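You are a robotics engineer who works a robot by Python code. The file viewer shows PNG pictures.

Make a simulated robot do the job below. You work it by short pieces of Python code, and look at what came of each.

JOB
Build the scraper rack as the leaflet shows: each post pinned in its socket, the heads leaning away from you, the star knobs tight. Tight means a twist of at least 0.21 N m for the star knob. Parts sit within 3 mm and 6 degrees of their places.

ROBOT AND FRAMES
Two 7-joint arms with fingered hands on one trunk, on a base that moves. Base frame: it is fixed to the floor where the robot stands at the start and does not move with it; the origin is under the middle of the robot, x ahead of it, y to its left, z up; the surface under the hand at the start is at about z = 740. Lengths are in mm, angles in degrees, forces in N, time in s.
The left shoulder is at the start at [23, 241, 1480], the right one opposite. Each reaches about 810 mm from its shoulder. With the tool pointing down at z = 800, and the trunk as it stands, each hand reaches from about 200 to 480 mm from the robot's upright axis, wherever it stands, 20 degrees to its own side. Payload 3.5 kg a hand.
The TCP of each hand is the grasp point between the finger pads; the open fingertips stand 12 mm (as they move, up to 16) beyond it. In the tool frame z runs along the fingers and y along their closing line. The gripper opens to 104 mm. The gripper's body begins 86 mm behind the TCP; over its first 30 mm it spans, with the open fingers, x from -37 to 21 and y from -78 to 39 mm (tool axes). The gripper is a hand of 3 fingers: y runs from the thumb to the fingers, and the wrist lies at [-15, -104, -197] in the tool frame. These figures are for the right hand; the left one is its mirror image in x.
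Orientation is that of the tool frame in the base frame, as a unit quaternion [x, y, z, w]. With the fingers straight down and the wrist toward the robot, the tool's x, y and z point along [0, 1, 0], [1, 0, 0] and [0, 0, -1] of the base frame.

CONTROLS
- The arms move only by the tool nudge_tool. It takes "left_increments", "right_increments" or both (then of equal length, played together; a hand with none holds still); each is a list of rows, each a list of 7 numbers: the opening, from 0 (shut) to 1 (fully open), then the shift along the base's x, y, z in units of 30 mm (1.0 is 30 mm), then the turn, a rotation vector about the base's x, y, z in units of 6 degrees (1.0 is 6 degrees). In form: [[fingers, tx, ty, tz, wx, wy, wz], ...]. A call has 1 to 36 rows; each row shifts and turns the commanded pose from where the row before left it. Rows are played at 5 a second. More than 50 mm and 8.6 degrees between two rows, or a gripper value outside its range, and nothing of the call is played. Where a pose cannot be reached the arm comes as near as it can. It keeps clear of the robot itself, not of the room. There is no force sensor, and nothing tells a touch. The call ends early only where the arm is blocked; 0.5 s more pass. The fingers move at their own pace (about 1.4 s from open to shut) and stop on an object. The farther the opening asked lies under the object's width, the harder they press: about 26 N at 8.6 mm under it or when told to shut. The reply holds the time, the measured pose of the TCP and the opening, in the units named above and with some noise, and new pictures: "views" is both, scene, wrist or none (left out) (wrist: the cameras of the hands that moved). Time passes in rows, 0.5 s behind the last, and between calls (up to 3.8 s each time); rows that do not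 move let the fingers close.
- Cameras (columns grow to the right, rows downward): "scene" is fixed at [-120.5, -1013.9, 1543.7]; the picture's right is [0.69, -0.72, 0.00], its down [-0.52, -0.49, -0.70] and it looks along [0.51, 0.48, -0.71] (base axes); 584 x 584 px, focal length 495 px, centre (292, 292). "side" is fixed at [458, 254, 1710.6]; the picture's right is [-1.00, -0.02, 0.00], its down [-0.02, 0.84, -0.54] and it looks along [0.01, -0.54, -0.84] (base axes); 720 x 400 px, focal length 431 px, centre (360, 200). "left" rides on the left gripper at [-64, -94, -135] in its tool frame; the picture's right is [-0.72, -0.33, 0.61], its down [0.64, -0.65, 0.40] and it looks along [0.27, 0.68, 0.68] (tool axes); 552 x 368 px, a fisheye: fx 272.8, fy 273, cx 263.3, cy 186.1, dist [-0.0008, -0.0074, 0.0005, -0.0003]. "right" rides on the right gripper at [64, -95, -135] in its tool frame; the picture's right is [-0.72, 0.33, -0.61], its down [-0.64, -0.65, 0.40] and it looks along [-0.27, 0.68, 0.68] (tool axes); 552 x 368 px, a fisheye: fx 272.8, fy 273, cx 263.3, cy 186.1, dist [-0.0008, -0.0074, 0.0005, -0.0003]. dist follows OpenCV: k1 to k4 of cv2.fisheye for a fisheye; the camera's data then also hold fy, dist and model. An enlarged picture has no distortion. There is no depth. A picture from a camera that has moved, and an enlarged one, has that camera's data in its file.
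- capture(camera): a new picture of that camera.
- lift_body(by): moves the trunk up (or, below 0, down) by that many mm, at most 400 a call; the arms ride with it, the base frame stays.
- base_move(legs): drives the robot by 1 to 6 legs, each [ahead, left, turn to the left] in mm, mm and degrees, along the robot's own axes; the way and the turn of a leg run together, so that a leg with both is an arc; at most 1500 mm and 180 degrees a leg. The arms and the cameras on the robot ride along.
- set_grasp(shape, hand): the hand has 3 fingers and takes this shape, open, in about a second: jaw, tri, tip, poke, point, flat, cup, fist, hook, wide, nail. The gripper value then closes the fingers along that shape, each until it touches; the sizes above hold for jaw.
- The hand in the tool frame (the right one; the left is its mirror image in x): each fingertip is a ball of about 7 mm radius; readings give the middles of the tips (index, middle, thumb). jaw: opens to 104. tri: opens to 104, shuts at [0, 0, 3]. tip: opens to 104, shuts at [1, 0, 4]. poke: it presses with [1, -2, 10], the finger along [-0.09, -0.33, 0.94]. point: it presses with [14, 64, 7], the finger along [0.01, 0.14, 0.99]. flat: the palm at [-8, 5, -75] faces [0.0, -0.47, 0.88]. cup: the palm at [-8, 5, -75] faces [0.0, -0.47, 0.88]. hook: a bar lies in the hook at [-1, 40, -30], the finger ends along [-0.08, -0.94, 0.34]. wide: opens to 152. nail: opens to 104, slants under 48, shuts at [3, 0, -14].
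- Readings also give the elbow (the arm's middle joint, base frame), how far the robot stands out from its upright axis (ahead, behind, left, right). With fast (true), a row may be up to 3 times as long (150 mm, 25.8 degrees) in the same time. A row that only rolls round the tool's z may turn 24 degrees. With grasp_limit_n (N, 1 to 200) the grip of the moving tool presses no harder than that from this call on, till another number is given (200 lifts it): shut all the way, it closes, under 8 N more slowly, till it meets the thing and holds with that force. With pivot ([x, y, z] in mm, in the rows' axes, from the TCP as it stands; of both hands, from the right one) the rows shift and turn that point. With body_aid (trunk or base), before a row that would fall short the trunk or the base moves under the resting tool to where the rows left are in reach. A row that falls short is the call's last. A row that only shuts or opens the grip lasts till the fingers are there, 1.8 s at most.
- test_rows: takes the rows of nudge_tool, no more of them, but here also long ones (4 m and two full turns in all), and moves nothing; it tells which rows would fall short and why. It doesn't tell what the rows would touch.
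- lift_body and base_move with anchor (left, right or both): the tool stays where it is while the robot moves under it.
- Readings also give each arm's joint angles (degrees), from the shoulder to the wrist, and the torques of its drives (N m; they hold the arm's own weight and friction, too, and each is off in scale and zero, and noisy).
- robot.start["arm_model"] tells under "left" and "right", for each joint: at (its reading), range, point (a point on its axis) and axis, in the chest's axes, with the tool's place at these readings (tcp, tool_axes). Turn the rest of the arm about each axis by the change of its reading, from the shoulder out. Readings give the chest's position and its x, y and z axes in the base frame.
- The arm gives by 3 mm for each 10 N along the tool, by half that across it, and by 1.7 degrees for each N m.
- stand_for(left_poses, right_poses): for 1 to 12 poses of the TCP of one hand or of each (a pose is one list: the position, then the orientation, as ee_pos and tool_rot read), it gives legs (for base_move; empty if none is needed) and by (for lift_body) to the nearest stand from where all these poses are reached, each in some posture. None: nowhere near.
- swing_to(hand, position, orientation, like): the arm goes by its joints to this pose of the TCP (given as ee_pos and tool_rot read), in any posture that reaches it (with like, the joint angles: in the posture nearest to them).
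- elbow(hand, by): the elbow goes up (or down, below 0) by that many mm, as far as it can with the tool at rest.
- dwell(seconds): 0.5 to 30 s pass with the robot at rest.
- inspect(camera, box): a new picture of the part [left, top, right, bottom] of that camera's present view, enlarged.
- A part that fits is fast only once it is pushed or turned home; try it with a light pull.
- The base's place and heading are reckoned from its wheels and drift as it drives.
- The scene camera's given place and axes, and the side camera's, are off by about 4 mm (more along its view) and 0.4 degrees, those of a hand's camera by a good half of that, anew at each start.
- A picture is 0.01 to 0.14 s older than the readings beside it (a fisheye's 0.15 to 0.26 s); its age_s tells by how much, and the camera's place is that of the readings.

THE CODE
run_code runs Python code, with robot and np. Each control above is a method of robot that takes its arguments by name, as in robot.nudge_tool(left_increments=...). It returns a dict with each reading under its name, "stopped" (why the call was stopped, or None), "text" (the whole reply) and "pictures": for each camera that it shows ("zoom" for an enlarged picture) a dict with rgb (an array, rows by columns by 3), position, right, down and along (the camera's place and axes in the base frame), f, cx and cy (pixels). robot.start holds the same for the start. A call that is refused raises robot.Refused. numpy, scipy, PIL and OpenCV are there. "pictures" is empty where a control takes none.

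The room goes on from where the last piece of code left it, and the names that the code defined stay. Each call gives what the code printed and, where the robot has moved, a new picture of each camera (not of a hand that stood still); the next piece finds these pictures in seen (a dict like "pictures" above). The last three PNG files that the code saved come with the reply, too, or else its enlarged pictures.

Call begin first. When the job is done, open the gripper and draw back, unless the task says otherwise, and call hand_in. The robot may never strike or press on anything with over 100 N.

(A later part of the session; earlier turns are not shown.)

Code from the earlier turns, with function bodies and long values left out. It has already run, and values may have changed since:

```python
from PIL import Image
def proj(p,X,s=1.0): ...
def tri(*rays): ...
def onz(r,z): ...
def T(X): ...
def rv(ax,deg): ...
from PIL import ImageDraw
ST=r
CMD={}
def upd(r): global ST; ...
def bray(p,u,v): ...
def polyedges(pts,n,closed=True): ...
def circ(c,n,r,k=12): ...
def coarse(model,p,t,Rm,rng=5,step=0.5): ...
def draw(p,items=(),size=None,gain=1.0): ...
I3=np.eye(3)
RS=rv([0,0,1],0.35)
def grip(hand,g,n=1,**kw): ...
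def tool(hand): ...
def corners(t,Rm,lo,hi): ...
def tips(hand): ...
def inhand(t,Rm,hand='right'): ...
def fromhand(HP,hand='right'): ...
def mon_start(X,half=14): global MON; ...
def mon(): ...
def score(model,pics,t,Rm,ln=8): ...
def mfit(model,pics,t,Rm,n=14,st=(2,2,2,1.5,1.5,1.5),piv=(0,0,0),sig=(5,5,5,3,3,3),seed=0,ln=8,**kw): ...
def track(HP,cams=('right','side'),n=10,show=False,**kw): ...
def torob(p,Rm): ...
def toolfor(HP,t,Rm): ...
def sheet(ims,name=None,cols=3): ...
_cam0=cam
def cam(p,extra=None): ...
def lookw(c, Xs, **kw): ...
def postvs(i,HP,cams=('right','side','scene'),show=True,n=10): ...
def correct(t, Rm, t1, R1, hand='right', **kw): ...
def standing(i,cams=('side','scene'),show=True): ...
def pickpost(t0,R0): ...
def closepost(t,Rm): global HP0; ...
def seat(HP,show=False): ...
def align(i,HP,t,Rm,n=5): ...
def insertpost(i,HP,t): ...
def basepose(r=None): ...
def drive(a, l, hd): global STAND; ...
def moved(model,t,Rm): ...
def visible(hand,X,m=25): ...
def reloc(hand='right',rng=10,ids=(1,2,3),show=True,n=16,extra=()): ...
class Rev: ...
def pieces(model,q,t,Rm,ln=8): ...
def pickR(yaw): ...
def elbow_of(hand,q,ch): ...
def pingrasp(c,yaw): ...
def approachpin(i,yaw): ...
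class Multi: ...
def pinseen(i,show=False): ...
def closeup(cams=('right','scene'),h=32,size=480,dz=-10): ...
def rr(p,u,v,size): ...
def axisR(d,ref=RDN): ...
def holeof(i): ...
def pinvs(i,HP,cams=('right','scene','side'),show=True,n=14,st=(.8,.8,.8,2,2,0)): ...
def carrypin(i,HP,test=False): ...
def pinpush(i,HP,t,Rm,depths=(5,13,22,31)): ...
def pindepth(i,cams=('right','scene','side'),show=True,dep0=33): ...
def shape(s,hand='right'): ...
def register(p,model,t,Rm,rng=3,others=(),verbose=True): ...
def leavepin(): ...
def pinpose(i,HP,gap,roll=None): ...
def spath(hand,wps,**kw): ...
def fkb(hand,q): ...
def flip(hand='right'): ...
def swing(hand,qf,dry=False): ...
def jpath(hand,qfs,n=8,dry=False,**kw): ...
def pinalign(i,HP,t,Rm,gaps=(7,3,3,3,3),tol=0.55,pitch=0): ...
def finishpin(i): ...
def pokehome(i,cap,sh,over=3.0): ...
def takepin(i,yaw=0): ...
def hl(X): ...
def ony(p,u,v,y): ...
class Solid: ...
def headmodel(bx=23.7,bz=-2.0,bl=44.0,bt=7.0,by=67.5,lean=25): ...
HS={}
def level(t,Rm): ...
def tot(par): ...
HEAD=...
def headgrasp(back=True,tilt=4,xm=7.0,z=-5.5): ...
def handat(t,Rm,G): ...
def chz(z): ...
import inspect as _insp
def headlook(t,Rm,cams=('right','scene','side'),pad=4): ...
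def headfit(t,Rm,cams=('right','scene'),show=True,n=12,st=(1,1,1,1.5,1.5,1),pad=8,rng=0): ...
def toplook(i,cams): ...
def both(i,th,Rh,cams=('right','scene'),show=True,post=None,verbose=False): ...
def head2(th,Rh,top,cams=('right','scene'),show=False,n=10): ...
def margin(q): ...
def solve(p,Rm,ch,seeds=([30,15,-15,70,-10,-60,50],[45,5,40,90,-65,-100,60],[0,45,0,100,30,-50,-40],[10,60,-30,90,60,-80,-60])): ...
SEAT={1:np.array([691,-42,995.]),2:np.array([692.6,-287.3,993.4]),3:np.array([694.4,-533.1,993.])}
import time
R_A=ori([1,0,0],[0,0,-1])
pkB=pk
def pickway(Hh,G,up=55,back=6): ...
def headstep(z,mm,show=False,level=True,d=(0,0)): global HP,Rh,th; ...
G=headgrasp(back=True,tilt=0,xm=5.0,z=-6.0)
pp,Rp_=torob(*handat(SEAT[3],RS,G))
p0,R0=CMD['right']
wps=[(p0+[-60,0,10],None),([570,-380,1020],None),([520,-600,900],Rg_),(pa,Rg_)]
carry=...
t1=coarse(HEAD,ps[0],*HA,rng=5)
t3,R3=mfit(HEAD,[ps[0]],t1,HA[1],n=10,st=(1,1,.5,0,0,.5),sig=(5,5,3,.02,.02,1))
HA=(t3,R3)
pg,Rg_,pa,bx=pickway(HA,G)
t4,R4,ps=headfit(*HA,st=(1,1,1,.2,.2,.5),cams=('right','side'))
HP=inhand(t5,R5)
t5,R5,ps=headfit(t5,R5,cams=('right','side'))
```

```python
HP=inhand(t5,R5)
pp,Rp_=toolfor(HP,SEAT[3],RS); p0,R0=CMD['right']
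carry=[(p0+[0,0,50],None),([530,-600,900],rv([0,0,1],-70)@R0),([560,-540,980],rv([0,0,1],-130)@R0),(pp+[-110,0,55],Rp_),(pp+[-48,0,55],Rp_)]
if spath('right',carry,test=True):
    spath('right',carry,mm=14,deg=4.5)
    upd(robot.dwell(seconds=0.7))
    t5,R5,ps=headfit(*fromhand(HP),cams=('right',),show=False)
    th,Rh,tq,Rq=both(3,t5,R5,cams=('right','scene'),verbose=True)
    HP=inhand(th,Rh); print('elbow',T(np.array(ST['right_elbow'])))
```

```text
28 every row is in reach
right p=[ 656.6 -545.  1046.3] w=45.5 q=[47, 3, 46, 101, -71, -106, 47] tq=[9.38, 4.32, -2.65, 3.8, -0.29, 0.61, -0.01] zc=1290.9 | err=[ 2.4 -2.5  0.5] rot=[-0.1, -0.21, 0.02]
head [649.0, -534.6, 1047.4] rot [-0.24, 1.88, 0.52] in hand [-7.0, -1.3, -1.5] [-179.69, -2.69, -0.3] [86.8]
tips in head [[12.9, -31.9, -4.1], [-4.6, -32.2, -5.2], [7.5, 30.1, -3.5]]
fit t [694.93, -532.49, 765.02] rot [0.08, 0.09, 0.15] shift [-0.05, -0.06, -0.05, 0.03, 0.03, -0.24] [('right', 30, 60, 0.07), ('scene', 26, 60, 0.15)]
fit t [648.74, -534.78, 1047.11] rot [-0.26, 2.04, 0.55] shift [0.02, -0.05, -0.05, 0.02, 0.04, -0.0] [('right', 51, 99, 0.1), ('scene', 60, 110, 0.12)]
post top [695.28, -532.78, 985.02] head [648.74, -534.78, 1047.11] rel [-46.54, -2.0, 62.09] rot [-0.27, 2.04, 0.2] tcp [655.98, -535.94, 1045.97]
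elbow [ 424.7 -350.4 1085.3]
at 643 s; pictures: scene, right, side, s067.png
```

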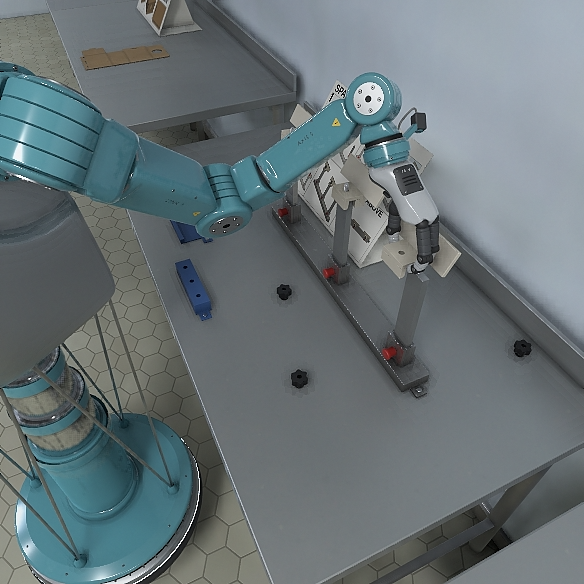

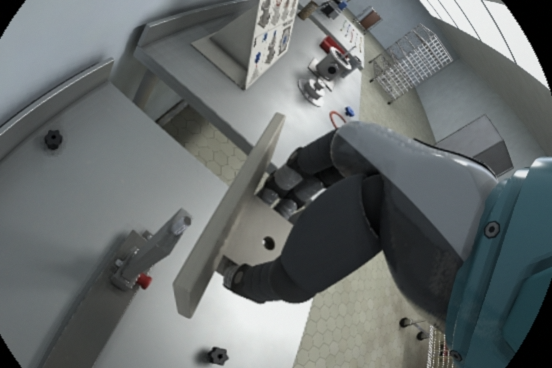

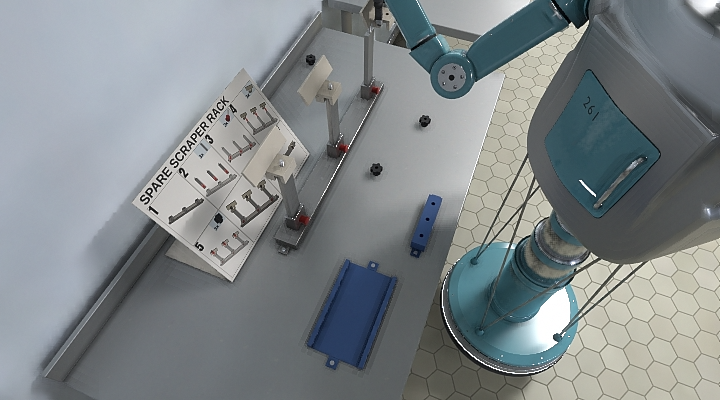

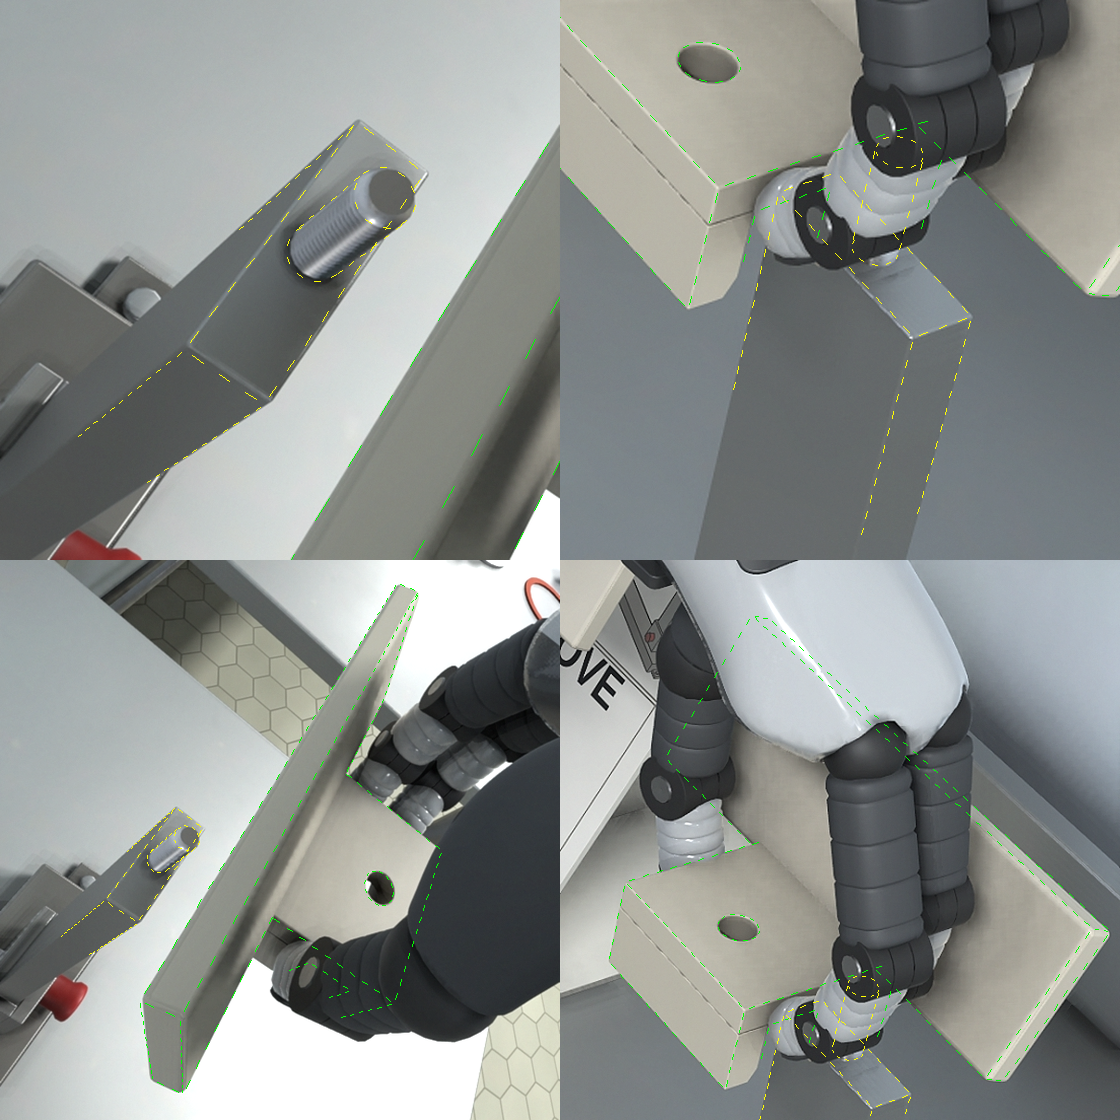

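```python
TOPP=np.array([694.9,-532.9,985.0]); CM=('right','scene')
e=headstep(60,6)
if np.linalg.norm(e[:2])<3.5:
    e=headstep(37.5,4)
    if np.linalg.norm(e[:2])>1.0: e=headstep(37,2)
    if np.linalg.norm(e[:2])<1.3:
        e=headstep(28,2,show=True,level=False)
        ph=lookw('right',corners(th,Rh,[-12,-12,-5],[12,12,5])); draw(ph,size=400,gain=1.6).save('hole.png')
```

```text
right p=[ 703.6 -541.5 1044.9] w=45.5 q=[52, 7, 47, 89, -69, -103, 54] tq=[10.55, 5.0, -2.88, 4.16, -0.39, 0.54, 0.0] zc=1290.9 | err=[ 3.1 -0.6  0.9] rot=[0.12, -0.06, -0.13]
rel [-0.83, 0.83, 61.2] rot [-0.22, 1.03, -0.15] in hand [-9.0, -0.4, -1.9] [179.9, -3.6, -0.2] [81.0, 83.0]
right p=[ 704.3 -541.8 1020.8] w=45.2 q=[49, 6, 48, 89, -68, -100, 57] tq=[10.15, 5.73, -2.69, 3.79, -0.39, 0.53, 0.08] zc=1290.9 | err=[ 3.  -0.1  0.4] rot=[-0.01, -0.07, -0.16]
rel [1.3, 0.23, 37.37] rot [-0.14, -0.26, -0.46] in hand [-7.6, -0.3, -2.2] [179.9, -3.4, 0.2] [82.0, 86.0]
right p=[ 703.7 -542.3 1020. ] w=45.2 q=[49, 6, 48, 89, -67, -100, 56] tq=[10.2, 4.82, -2.74, 3.78, -0.38, 0.51, 0.02] zc=1290.9 | err=[ 3.7 -0.5 -0. ] rot=[-0.28, -0.35, -0.29]
rel [0.14, -0.11, 36.84] rot [-0.2, -0.03, 0.11] in hand [-8.2, -0.1, -2.9] [179.9, -3.5, 0.1] [80.0, 85.0]
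right p=[ 701.6 -541.9 1012.7] w=45.2 q=[48, 5, 49, 89, -67, -99, 57] tq=[9.83, 4.78, -2.46, 3.72, -0.33, 0.56, 0.09] zc=1290.9 | err=[ 1.7 -0.1  1.5] rot=[-0.31, -0.23, -0.16]
rel [-1.09, -0.9, 28.25] rot [-0.14, -0.07, 1.25] in hand [-7.3, 0.9, -1.5] [-179.9, -3.5, -1.0] [80.0, 85.0]
at 652 s; pictures: scene, right, side, s068.png, hole.png
```

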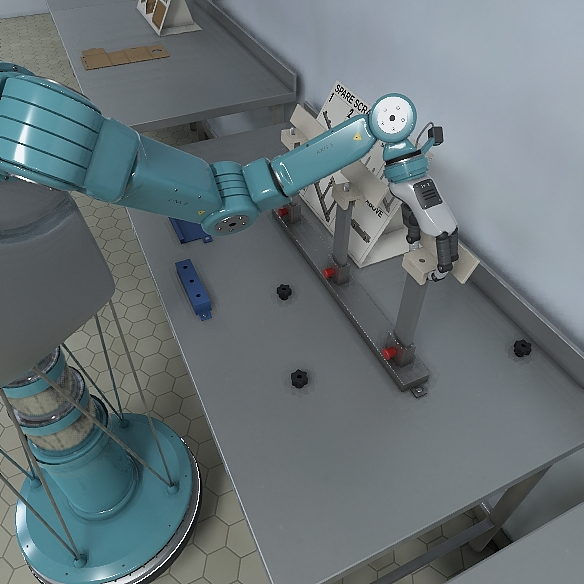

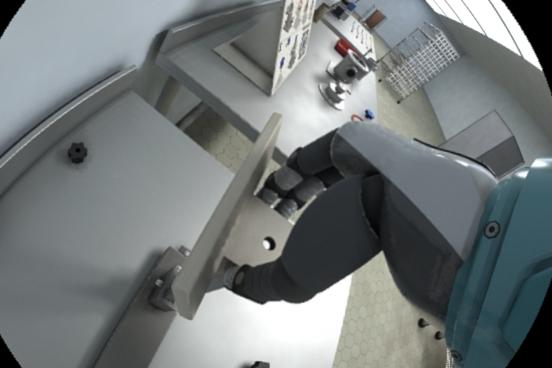

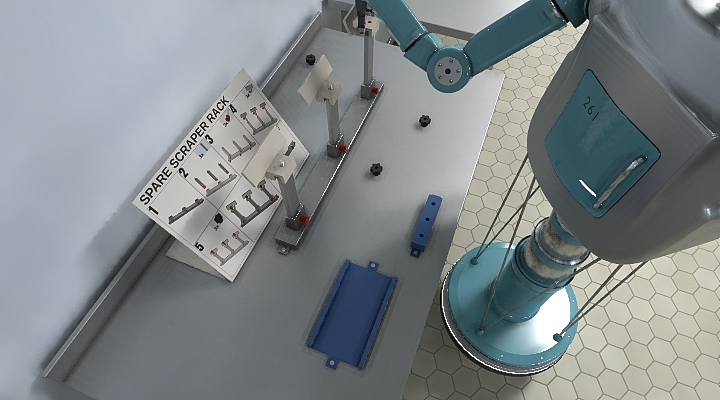

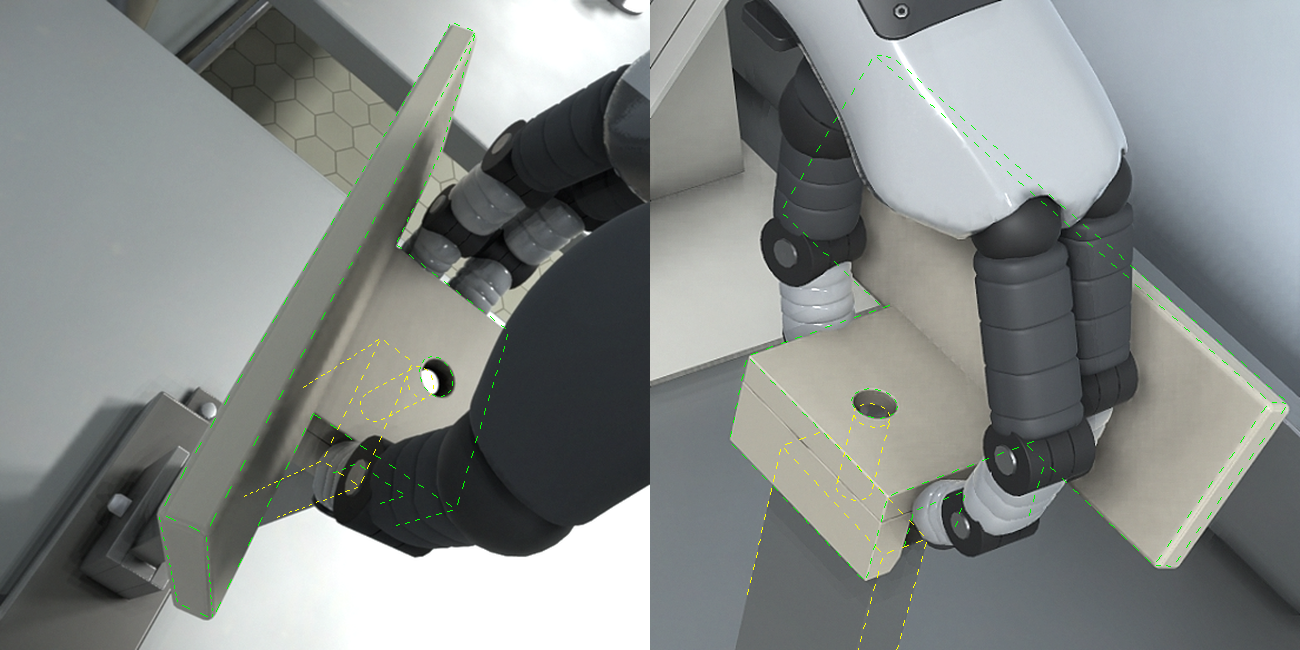

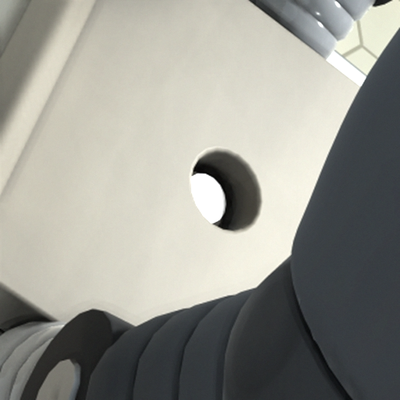

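```python
e=headstep(19,2)
if e[2]<21.5:
    e=headstep(8,2)
    if e[2]<10.5:
        spath('right',[(CMD['right'][0]+[0,0,-1.0-max(0,e[2]-8)],None)],mm=1.5)
        th,Rh,HP=head2(*fromhand(HP),TOPP,cams=CM)
        for w in (48,56,68): grip('right',w/104,n=2)
        spath('right',[(CMD['right'][0]+[-4,0,3],None),(CMD['right'][0]+[-12,0,55],None)],mm=6)
        upd(robot.dwell(seconds=0.5))
        th,Rh,_=head2(th,Rh,TOPP,cams=CM,show=True)
```

```text
right p=[ 703.4 -542.2 1002.6] w=45.1 q=[48, 6, 50, 87, -67, -99, 59] tq=[9.93, 5.36, -2.45, 3.8, -0.27, 0.5, 0.08] zc=1290.9 | err=[ 2.5 -1.2  0.7] rot=[0.24, -0.06, -0.06]
rel [1.02, 1.13, 18.46] rot [0.27, -0.9, -0.56] in hand [-7.2, 0.9, -2.4] [179.8, -2.4, -0.4] [75.0, 79.0]
right p=[ 703.  -541.6  992. ] w=45.8 q=[47, 5, 50, 86, -66, -98, 60] tq=[9.74, 4.61, -2.6, 3.87, -0.36, 0.36, 0.01] zc=1290.9 | err=[3.1 0.4 0.7] rot=[0.37, -0.29, -0.15]
rel [0.96, 0.71, 8.31] rot [0.02, 1.35, -1.54] in hand [-6.7, -0.3, -1.9] [179.7, -4.0, 1.1] [79.0, 82.0]
right p=[ 702.9 -541.6  991.7] w=45.2 q=[47, 5, 50, 86, -66, -98, 60] tq=[9.08, 4.21, -1.98, 3.34, -0.18, 0.21, 0.01] zc=1290.9 | err=[3.  0.5 1.7] rot=[0.25, -0.31, -0.15]
rel [0.56, 0.56, 8.18] rot [-0.16, 1.27, -0.59] in hand [-7.0, -0.2, -2.0] [179.6, -3.9, 0.1] [79.0, 81.0]
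right p=[ 702.9 -541.   990.1] w=49.6 q=[47, 5, 50, 86, -66, -98, 60] tq=[9.26, 4.16, -1.95, 3.4, -0.18, 0.29, 0.02] zc=1290.9 | err=[3.  1.  0.1] rot=[0.37, -0.29, -0.15]
right p=[ 702.7 -541.   989.6] w=57.1 q=[47, 5, 50, 86, -66, -98, 60] tq=[10.1, 5.19, -2.51, 3.93, -0.37, 0.36, 0.01] zc=1290.9 | err=[ 2.8  1.1 -0.4] rot=[0.37, -0.29, -0.15]
right p=[ 702.9 -541.   989.8] w=67.6 q=[47, 5, 50, 86, -66, -98, 60] tq=[10.03, 5.4, -2.53, 3.88, -0.36, 0.36, 0.01] zc=1290.9 | err=[ 3.   1.  -0.2] rot=[0.37, -0.29, -0.15]
right p=[ 691.7 -542.4 1045.2] w=67.6 q=[51, 6, 47, 93, -70, -104, 52] tq=[10.37, 4.96, -2.65, 3.64, -0.34, 0.37, -0.01] zc=1290.9 | err=[ 3.8 -0.3  0.2] rot=[0.37, -0.29, -0.15]
rel [1.49, 0.19, 8.79] rot [-0.21, 3.17, -0.17] in hand [2.7, -0.3, 51.3] [179.4, -5.8, -0.3] [89.0, 97.0]
at 662 s; pictures: scene, right, side, s069.png
```

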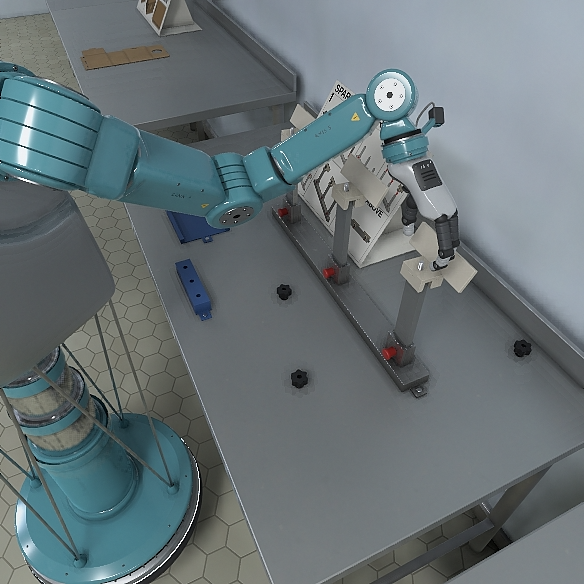

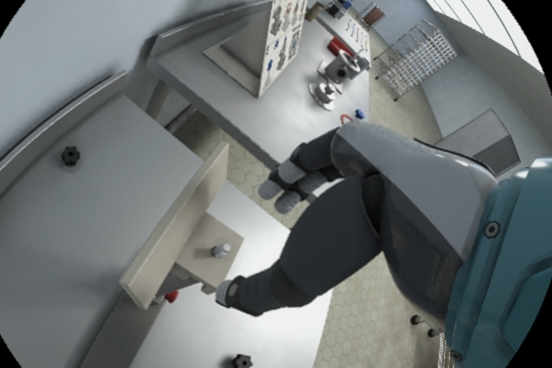

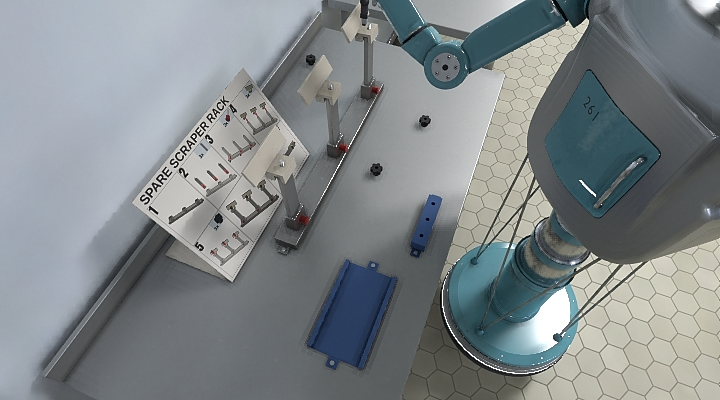

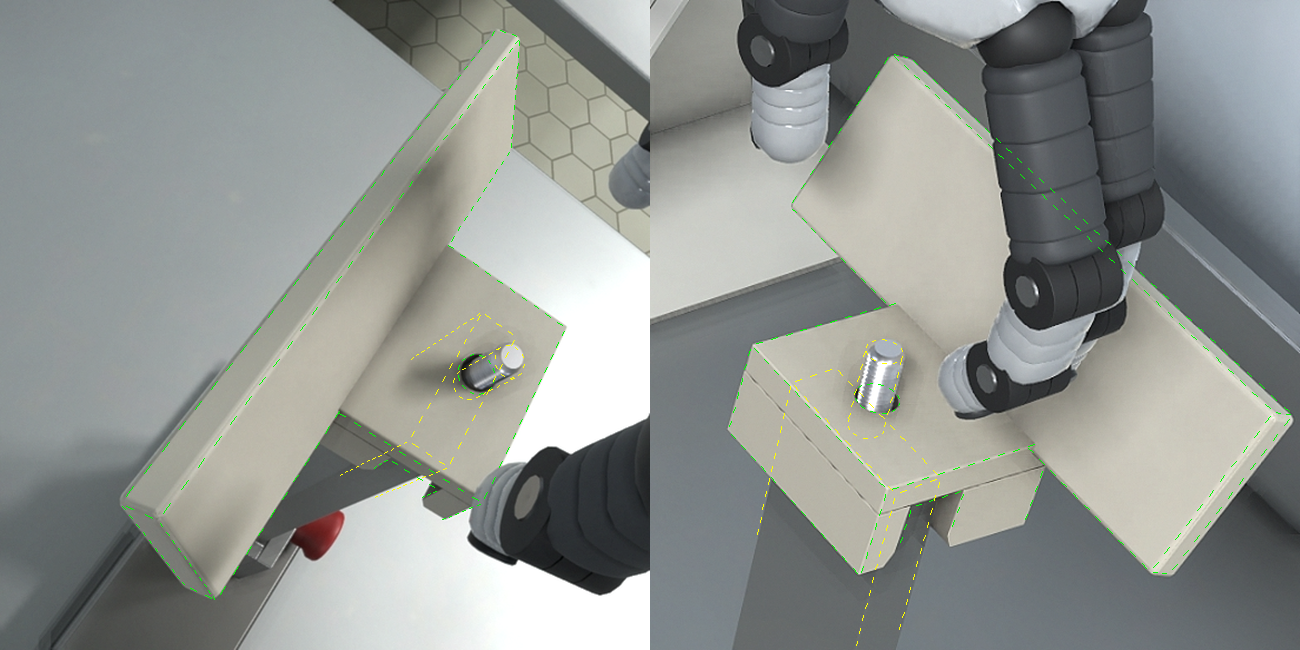

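```python
spath('right',[(CMD['right'][0]+[-50,0,20],None),(CMD['right'][0]+[-110,0,0],None)],mm=14)
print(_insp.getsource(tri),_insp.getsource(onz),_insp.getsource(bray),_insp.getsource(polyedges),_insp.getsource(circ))
from scipy import ndimage
def ortho(p,c,z,half=22,ppm=14):
    xs=np.arange(-half,half,1/ppm); A_,L_=np.meshgrid(c[0]-xs,c[1]-xs,indexing='ij')
    X=np.stack([A_.ravel(),L_.ravel(),np.full(A_.size,z)],1); uv=proj(cam(p),X)
    im=np.asarray(p['rgb']).astype(float)
    return np.stack([ndimage.map_coordinates(im[...,k],[uv[:,1]-0.5,uv[:,0]-0.5],order=1) for k in range(3)],1).reshape(len(xs),len(xs),3)
def rayp(p,u,v,size):
    q=cam(p); s=size/p['rgb'].shape[1]; u/=s; v/=s
    d=np.array(q['along'])+np.array(q['right'])*(u-q['cx'])/q['f']+np.array(q['down'])*(v-q['cy'])/q['f']; return q['position'],d/np.linalg.norm(d)
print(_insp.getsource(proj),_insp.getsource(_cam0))
```

```text
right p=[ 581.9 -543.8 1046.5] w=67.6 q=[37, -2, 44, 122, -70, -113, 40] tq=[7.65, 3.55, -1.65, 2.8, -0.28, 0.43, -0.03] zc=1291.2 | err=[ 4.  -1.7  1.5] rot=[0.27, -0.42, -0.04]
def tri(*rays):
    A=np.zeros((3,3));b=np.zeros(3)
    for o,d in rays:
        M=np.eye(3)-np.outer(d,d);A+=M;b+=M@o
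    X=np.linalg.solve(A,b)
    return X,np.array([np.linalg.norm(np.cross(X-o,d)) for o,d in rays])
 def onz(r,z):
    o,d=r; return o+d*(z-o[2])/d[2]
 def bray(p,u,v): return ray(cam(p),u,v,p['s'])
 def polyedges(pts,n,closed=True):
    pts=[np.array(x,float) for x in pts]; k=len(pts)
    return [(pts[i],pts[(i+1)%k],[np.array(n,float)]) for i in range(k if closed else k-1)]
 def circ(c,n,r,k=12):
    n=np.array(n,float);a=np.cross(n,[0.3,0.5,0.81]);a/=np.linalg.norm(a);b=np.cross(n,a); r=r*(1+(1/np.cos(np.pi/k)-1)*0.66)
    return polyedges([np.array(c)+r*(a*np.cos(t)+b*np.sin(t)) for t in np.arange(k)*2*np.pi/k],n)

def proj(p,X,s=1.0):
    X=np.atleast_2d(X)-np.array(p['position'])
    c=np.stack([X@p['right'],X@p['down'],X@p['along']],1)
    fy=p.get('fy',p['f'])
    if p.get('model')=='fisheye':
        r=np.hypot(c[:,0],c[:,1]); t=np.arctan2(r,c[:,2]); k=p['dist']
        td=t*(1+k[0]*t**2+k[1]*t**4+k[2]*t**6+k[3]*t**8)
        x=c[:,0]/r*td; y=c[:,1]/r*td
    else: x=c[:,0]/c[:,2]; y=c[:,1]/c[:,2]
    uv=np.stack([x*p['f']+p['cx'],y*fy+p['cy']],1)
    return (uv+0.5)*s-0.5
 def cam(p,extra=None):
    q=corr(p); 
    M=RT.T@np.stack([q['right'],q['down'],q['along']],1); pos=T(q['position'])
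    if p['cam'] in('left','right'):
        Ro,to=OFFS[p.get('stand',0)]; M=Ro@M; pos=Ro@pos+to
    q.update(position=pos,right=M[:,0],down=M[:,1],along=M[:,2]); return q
at 665 s; pictures: scene, right, side
```

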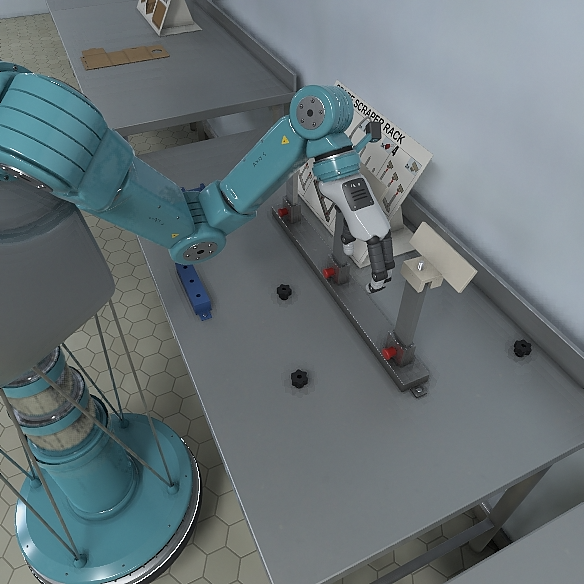

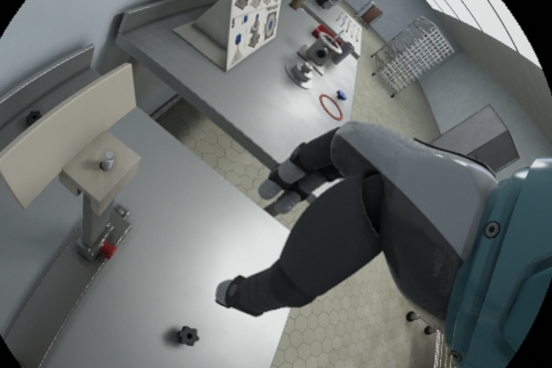

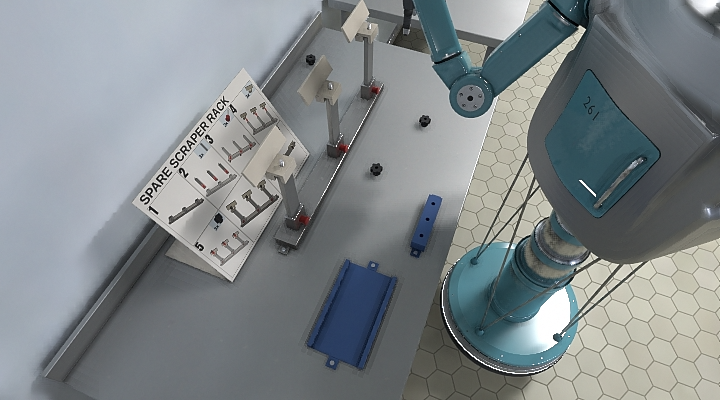

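```python
X,res=tri(rayp(pkB[1],277,234,500),rayp(pkB[2],463,174,900)); print(X,res)
print(tri(rayp(pkB[0],320,210,500),rayp(pkB[1],277,234,500),rayp(pkB[2],463,174,900)))
def grid(a,half=22,ppm=14,gain=2.5):
    im=Image.fromarray(np.clip(a*gain,0,255).astype('uint8')); dr=ImageDraw.Draw(im); c=half*ppm
    for r in (4,10,13,16,19): dr.ellipse([c-r*ppm,c-r*ppm,c+r*ppm,c+r*ppm],outline=(0,255,0))
    return im
ims=[grid(ortho(p,X,X[2])) for p in pkB[1:]]
# side profile: lines at heights
for p,size in ((pkB[1],700),(pkB[2],1100)):
    im=draw(p,size=size,gain=2.5); dr=ImageDraw.Draw(im); q=cam(p); s=size/p['rgb'].shape[1]
    for z,r,col in ((-12,16.5,(255,255,0)),(-24,9,(255,0,255))):
        uv=proj(q,np.array([X+[r*np.cos(a),r*np.sin(a),z] for a in np.linspace(0,6.283,60)]),s)
        for u in uv: dr.ellipse([u[0]-1,u[1]-1,u[0]+1,u[1]+1],fill=col)
    ims.append(im if size==700 else im.crop((250,0,850,611)))
sheet(ims,cols=2)
```

```text
[ 497.3 -498.3  766.1] [0.1 0.1]
(array([ 497. , -498. ,  766.2]), array([0.6, 0.3, 0.4]))
at 665 s; pictures: s070.png
```

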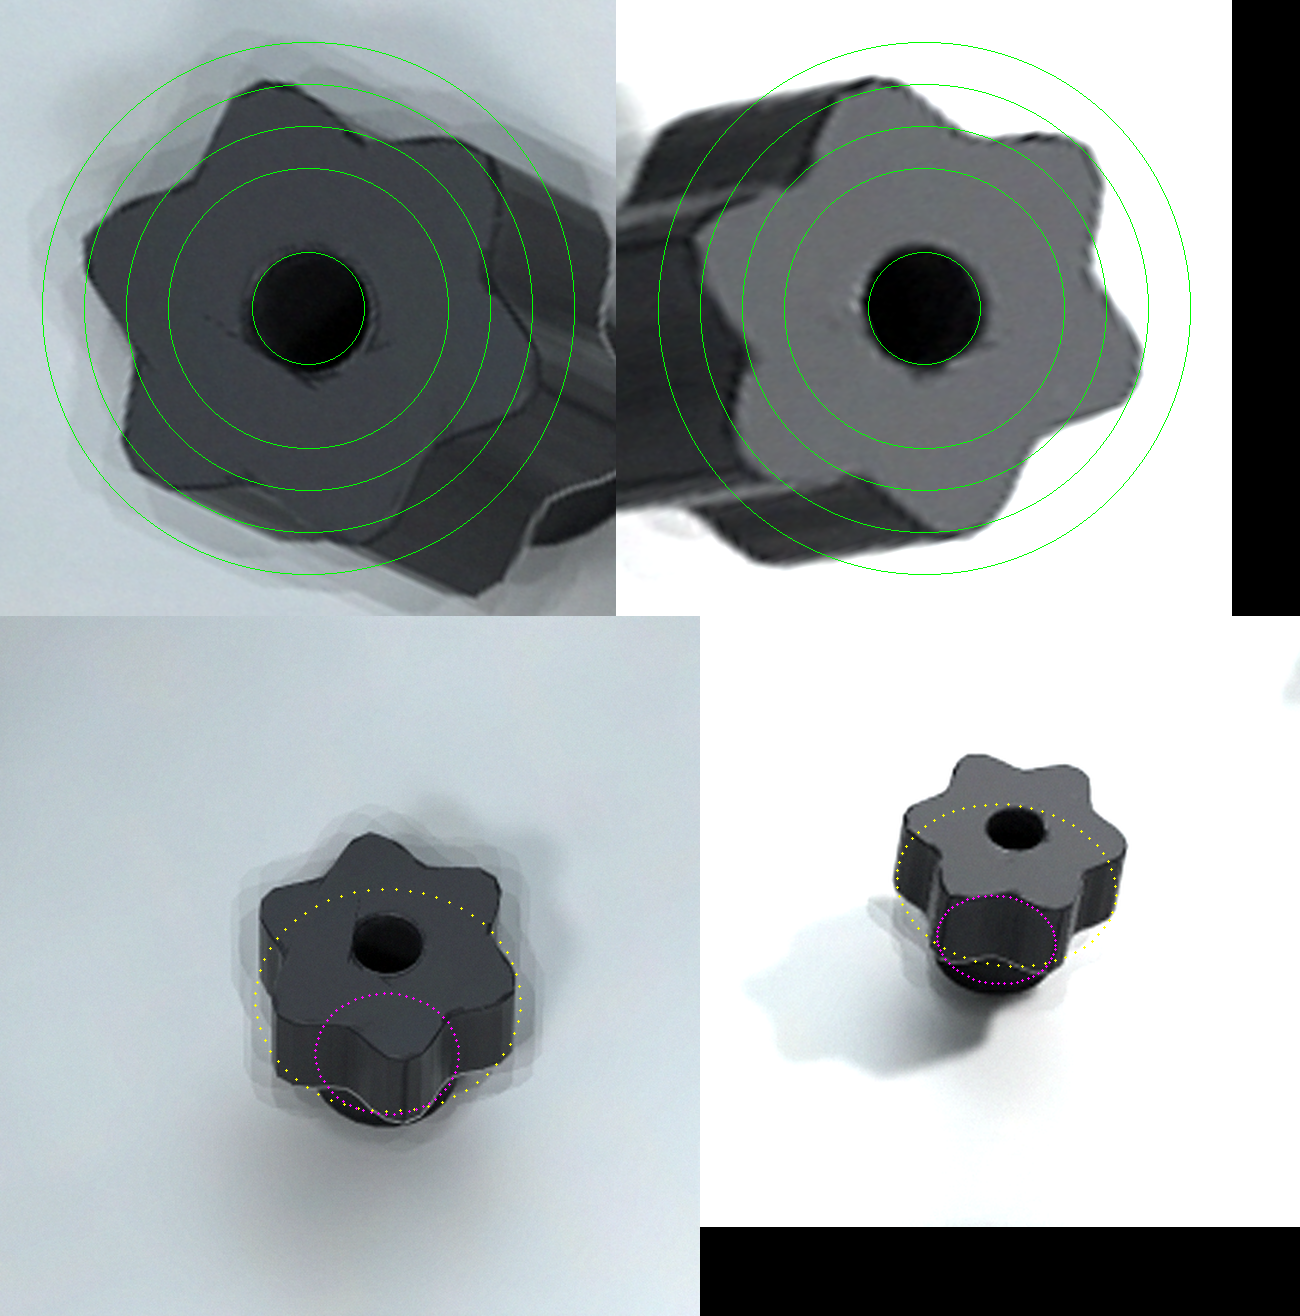

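```python
def Ry(psi): return rv([0,0,1],psi)@R_A
wps=[([560,-540,990],Ry(-70)),([540,-520,930],Ry(-35)),([510,-500,850],Ry(0))]
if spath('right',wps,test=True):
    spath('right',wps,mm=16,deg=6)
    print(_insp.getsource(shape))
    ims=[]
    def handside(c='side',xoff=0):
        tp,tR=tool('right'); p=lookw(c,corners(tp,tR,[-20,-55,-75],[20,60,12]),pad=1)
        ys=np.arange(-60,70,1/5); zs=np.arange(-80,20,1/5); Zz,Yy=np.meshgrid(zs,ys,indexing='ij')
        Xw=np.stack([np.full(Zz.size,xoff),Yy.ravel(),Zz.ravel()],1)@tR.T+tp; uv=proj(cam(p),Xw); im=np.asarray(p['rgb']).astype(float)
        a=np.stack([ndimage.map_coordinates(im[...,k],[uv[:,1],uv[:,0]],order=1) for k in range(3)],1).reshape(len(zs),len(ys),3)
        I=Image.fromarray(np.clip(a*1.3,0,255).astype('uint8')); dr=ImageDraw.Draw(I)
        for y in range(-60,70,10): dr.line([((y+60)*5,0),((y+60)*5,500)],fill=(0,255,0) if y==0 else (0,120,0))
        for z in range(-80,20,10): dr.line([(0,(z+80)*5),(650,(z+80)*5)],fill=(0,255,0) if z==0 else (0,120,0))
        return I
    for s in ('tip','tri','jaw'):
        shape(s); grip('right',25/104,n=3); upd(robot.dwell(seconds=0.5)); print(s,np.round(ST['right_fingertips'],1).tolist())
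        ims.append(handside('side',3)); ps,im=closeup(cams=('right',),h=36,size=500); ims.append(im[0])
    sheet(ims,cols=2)
```

```text
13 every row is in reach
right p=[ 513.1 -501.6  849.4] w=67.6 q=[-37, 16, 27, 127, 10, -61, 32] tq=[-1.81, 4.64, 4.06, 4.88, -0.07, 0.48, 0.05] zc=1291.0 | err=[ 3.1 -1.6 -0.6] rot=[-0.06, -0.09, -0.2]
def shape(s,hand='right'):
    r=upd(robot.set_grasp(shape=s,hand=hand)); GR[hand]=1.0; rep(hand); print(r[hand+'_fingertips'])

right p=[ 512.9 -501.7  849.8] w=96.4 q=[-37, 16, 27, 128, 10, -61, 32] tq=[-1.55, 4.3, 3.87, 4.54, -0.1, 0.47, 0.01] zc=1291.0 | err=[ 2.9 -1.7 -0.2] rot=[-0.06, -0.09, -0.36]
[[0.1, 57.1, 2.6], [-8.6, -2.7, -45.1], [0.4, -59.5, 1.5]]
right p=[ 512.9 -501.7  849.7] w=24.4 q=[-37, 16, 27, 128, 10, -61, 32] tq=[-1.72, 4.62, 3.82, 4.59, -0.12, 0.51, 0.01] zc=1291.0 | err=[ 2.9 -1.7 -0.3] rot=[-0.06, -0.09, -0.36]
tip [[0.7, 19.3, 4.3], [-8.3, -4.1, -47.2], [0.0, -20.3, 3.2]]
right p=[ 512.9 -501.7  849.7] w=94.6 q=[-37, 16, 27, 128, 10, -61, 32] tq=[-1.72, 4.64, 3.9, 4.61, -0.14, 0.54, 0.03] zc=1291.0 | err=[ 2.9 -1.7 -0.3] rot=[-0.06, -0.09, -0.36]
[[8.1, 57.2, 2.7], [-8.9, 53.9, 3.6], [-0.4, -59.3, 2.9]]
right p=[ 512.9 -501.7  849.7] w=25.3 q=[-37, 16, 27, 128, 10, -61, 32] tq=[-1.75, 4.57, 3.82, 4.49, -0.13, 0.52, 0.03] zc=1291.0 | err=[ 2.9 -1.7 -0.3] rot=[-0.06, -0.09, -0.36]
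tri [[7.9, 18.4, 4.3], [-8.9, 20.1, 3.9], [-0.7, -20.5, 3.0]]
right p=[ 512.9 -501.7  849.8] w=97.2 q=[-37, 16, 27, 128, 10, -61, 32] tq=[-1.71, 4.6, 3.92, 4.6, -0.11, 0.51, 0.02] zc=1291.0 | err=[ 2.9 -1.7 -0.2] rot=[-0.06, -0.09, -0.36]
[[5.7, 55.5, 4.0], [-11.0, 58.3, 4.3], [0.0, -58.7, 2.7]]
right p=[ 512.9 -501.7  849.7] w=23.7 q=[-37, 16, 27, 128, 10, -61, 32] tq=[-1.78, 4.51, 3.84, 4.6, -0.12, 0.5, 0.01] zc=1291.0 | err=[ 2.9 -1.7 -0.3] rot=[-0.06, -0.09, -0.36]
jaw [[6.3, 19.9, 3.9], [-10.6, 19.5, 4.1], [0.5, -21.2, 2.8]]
at 680 s; pictures: scene, right, side, s071.png
```

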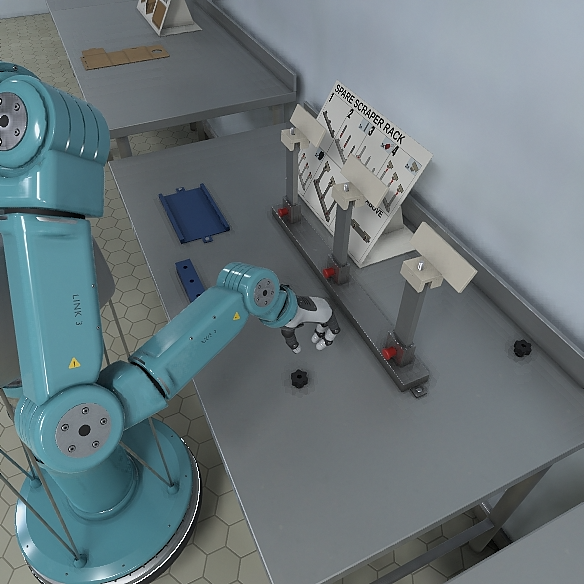

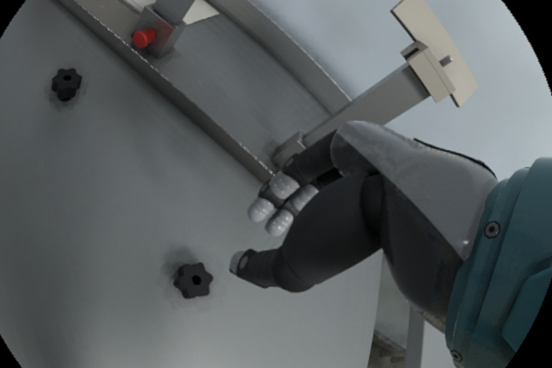

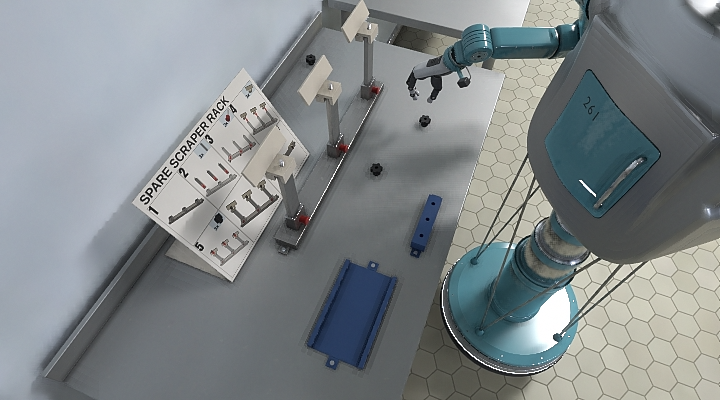

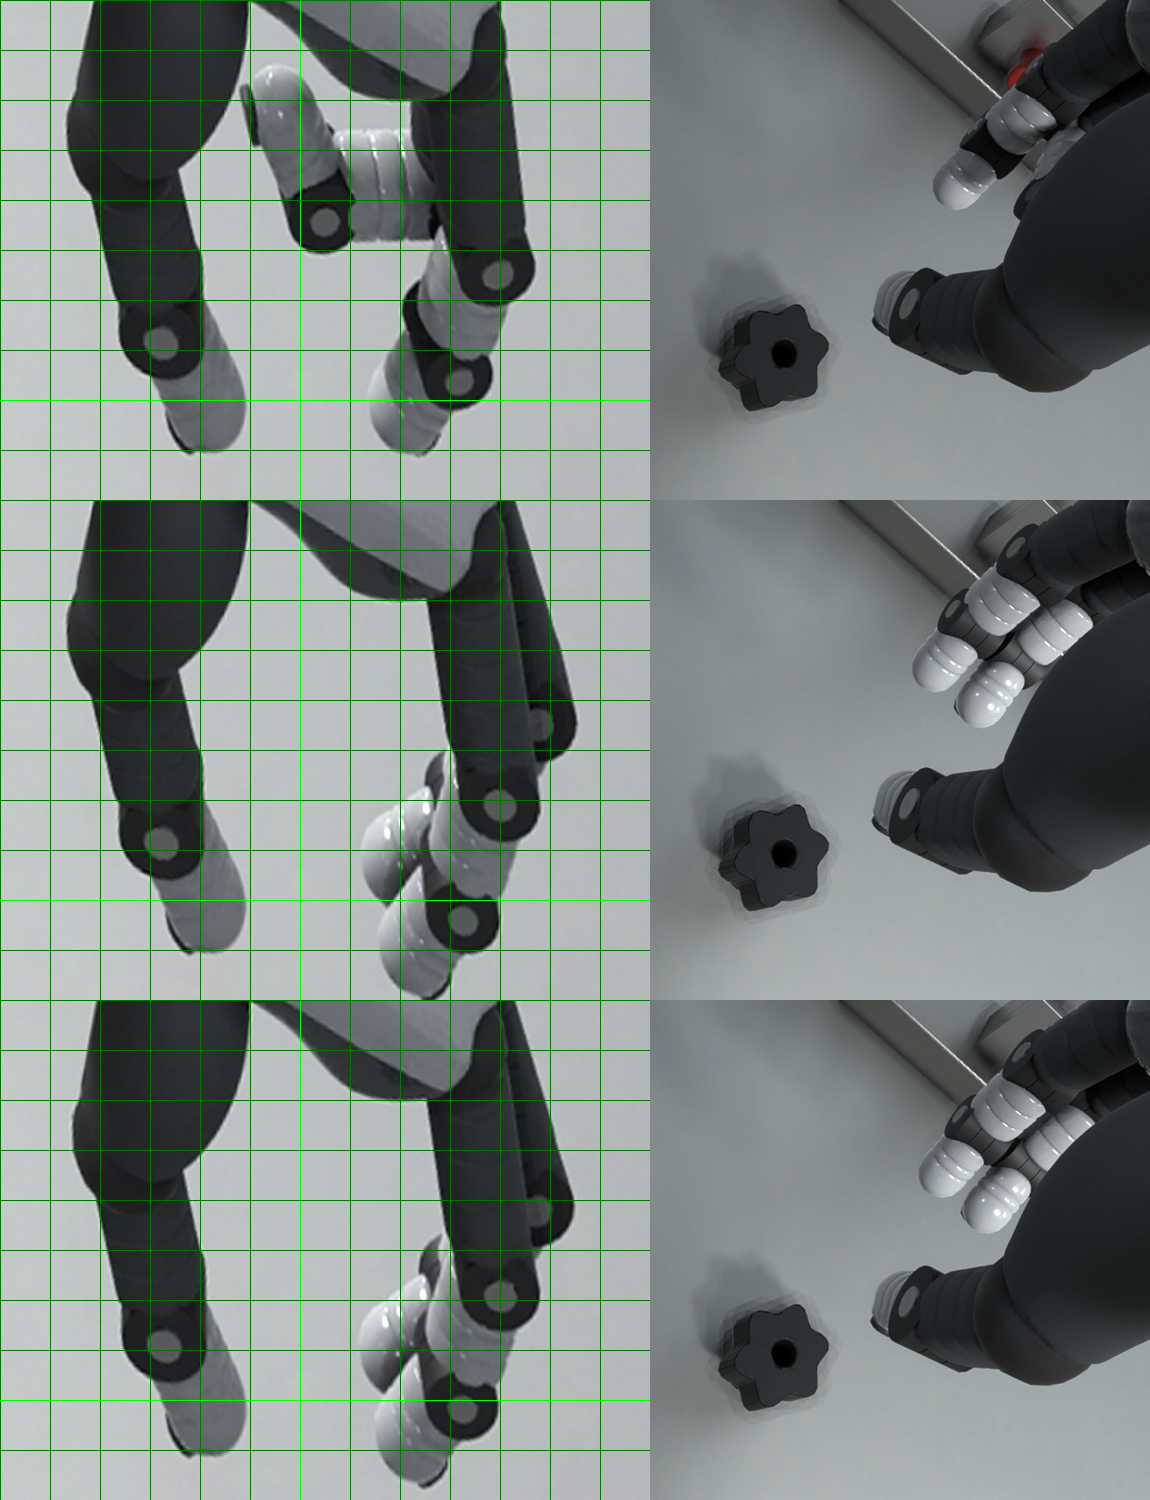

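```python
import cv2
class Knob:
    def __init__(s,H=26.3,hs=14.2,rh=9.0,n=48):
        s.H,s.hs,s.rh=H,hs,rh; th=np.arange(n+1)*2*np.pi/n; r=14.5+2*np.cos(6*th); s.xy=np.stack([r*np.cos(th),r*np.sin(th)],1); s.hub=Rev([(rh,-H,-hs)])
    def hidden(s,X,c):
        # does the ray from X to the camera pass through the star body?
        d=c-X; d/=np.linalg.norm(d,axis=1)[:,None]; u=np.arange(0.8,48,0.8); P=X[:,None]+d[:,None]*u[None,:,None]
        r=np.hypot(P[...,0],P[...,1]); th=np.arctan2(P[...,1],P[...,0])
        return ((P[...,2]<-0.2)&(P[...,2]>-s.hs+0.2)&(r<14.3+2*np.cos(6*th))).any(1)
    def __call__(s,c,ln=8):
        E=[]; n=len(s.xy)-1
        for z in (0,-s.hs):
            P=np.c_[s.xy,np.full(n+1,z)]; E+=[np.array([P[i],P[i+1]]) for i in range(n)]
        d=np.diff(s.xy,axis=0); nr=np.stack([d[:,1],-d[:,0]],1); f=((c[:2]-s.xy[:-1])*nr).sum(1)>0
        for i in range(n):
            if f[i]!=f[i-1] and np.hypot(*s.xy[i])>14.4:
                for z0 in np.linspace(0,-s.hs,4)[:3]: E.append(np.array([[*s.xy[i],z0],[*s.xy[i],z0-s.hs/3]]))
        a=np.arange(13)*np.pi/6; P=np.stack([4.5*np.cos(a),4.5*np.sin(a),0*a],1); E+=[np.array([P[i],P[i+1]]) for i in range(12)]
        az=np.arctan2(c[1],c[0]); a=az+np.linspace(-np.pi/2,np.pi/2,11); P=np.stack([s.rh*np.cos(a),s.rh*np.sin(a),0*a-s.H],1); E+=[np.array([P[i],P[i+1]]) for i in range(10)]
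        for k in (0,-1):
            for z0 in (0,3,6,9): E.append(np.array([P[k]+[0,0,z0],P[k]+[0,0,z0+3]]))
        E=np.array(E); return E[~s.hidden(E.mean(1),c)]
KNOB=Knob()
def kyaw(R): return float(np.degrees(np.arctan2(R[1,0],R[0,0])))
def knoblook(t,cams,h=22,pad=2): return [lookw(c,corners(t,I3,[-h,-h,-30],[h,h,3]),pad=pad) for c in cams]
def knobfind(ps,t,rng=4,zs=(0,)):
    best=None
    for yaw in range(0,60,10):
        for a in np.arange(-rng,rng+.1,1.5):
            for b in np.arange(-rng,rng+.1,1.5):
                for z in zs:
                    s=score(KNOB,ps,t+[a,b,z],rv([0,0,1],yaw)).sum()
                    if best is None or s>best[0]: best=(s,t+[a,b,z],rv([0,0,1],yaw))
    return best[1:]
t0=time.time(); KS={}
for k,t in (('B',np.array([497.3,-498.3,766.1])),('A',np.array([565,-277,766.8])),('C',np.array([935,-618,766.]))):
    ps=knoblook(t,('scene','side'),h=28)
    tt=(t,rv([0,0,1],11)) if k=='B' else knobfind(ps,t,rng=6)
    KS[k]=mfit(KNOB,ps,*tt,n=8,st=(1,1,1,0,0,4),sig=(4,4,4,.05,.05,15)); KS[k+'p']=ps
print(time.time()-t0)
sheet([draw(p,[(KNOB,*KS[k])],size=400 if p['cam']=='scene' else 720,gain=1.7) for k in 'BAC' for p in KS[k+'p']],cols=2)
for z in (1036,1014):
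    pk_,_=torob([696,-533,z],I3)
    spath('right',[([560,-520,1060],Ry(0)),(pk_,Ry(0)),(pk_,Ry(-100)),(pk_,Ry(0)),(pk_,Ry(100)),(pk_,Ry(130))][:5],test=True)
    spath('right',[([560,-520,1060],Ry(0)),(pk_,Ry(0)),(pk_,Ry(100)),(pk_,Ry(160))],test=True)
```

```text
fit t [497.31, -498.27, 765.95] rot [-0.03, -0.02, 12.19] shift [0.05, -0.01, 0.0, -0.01, -0.01, -0.2] [('scene', 58, 102, 0.17), ('side', 71, 98, 0.1)]
fit t [565.34, -274.76, 766.54] rot [-0.0, 0.03, 26.54] shift [0.07, -0.08, -0.05, -0.0, 0.01, -0.0] [('scene', 42, 103, 0.16), ('side', 78, 99, 0.13)]
fit t [932.77, -617.29, 764.13] rot [-0.02, -0.02, 47.6] shift [-0.05, 0.04, 0.01, 0.0, -0.01, -0.11] [('scene', 54, 103, 0.2), ('side', 58, 105, 0.13)]
35.223665952682495
49 every row is in reach
31 right hand would fall short: row 30 (row 30: joint 6 at its end (1 is at the shoulder); short by 1.0 mm and 7.0 degrees; the last pose is in reach with the trunk moved by -50.0 mm; with body_aid the robot looks for a place from which the rows are in reach)
49 every row is in reach
31 right hand would fall short: row 29, 30 (row 29: joint 6 at its end (1 is at the shoulder); short by 2.0 mm and 4.0 degrees; the last pose is in reach with the trunk moved by -50.0 mm; with body_aid the robot looks for a place from which the rows are in reach)
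at 680 s; pictures: scene, side, s072.png
```

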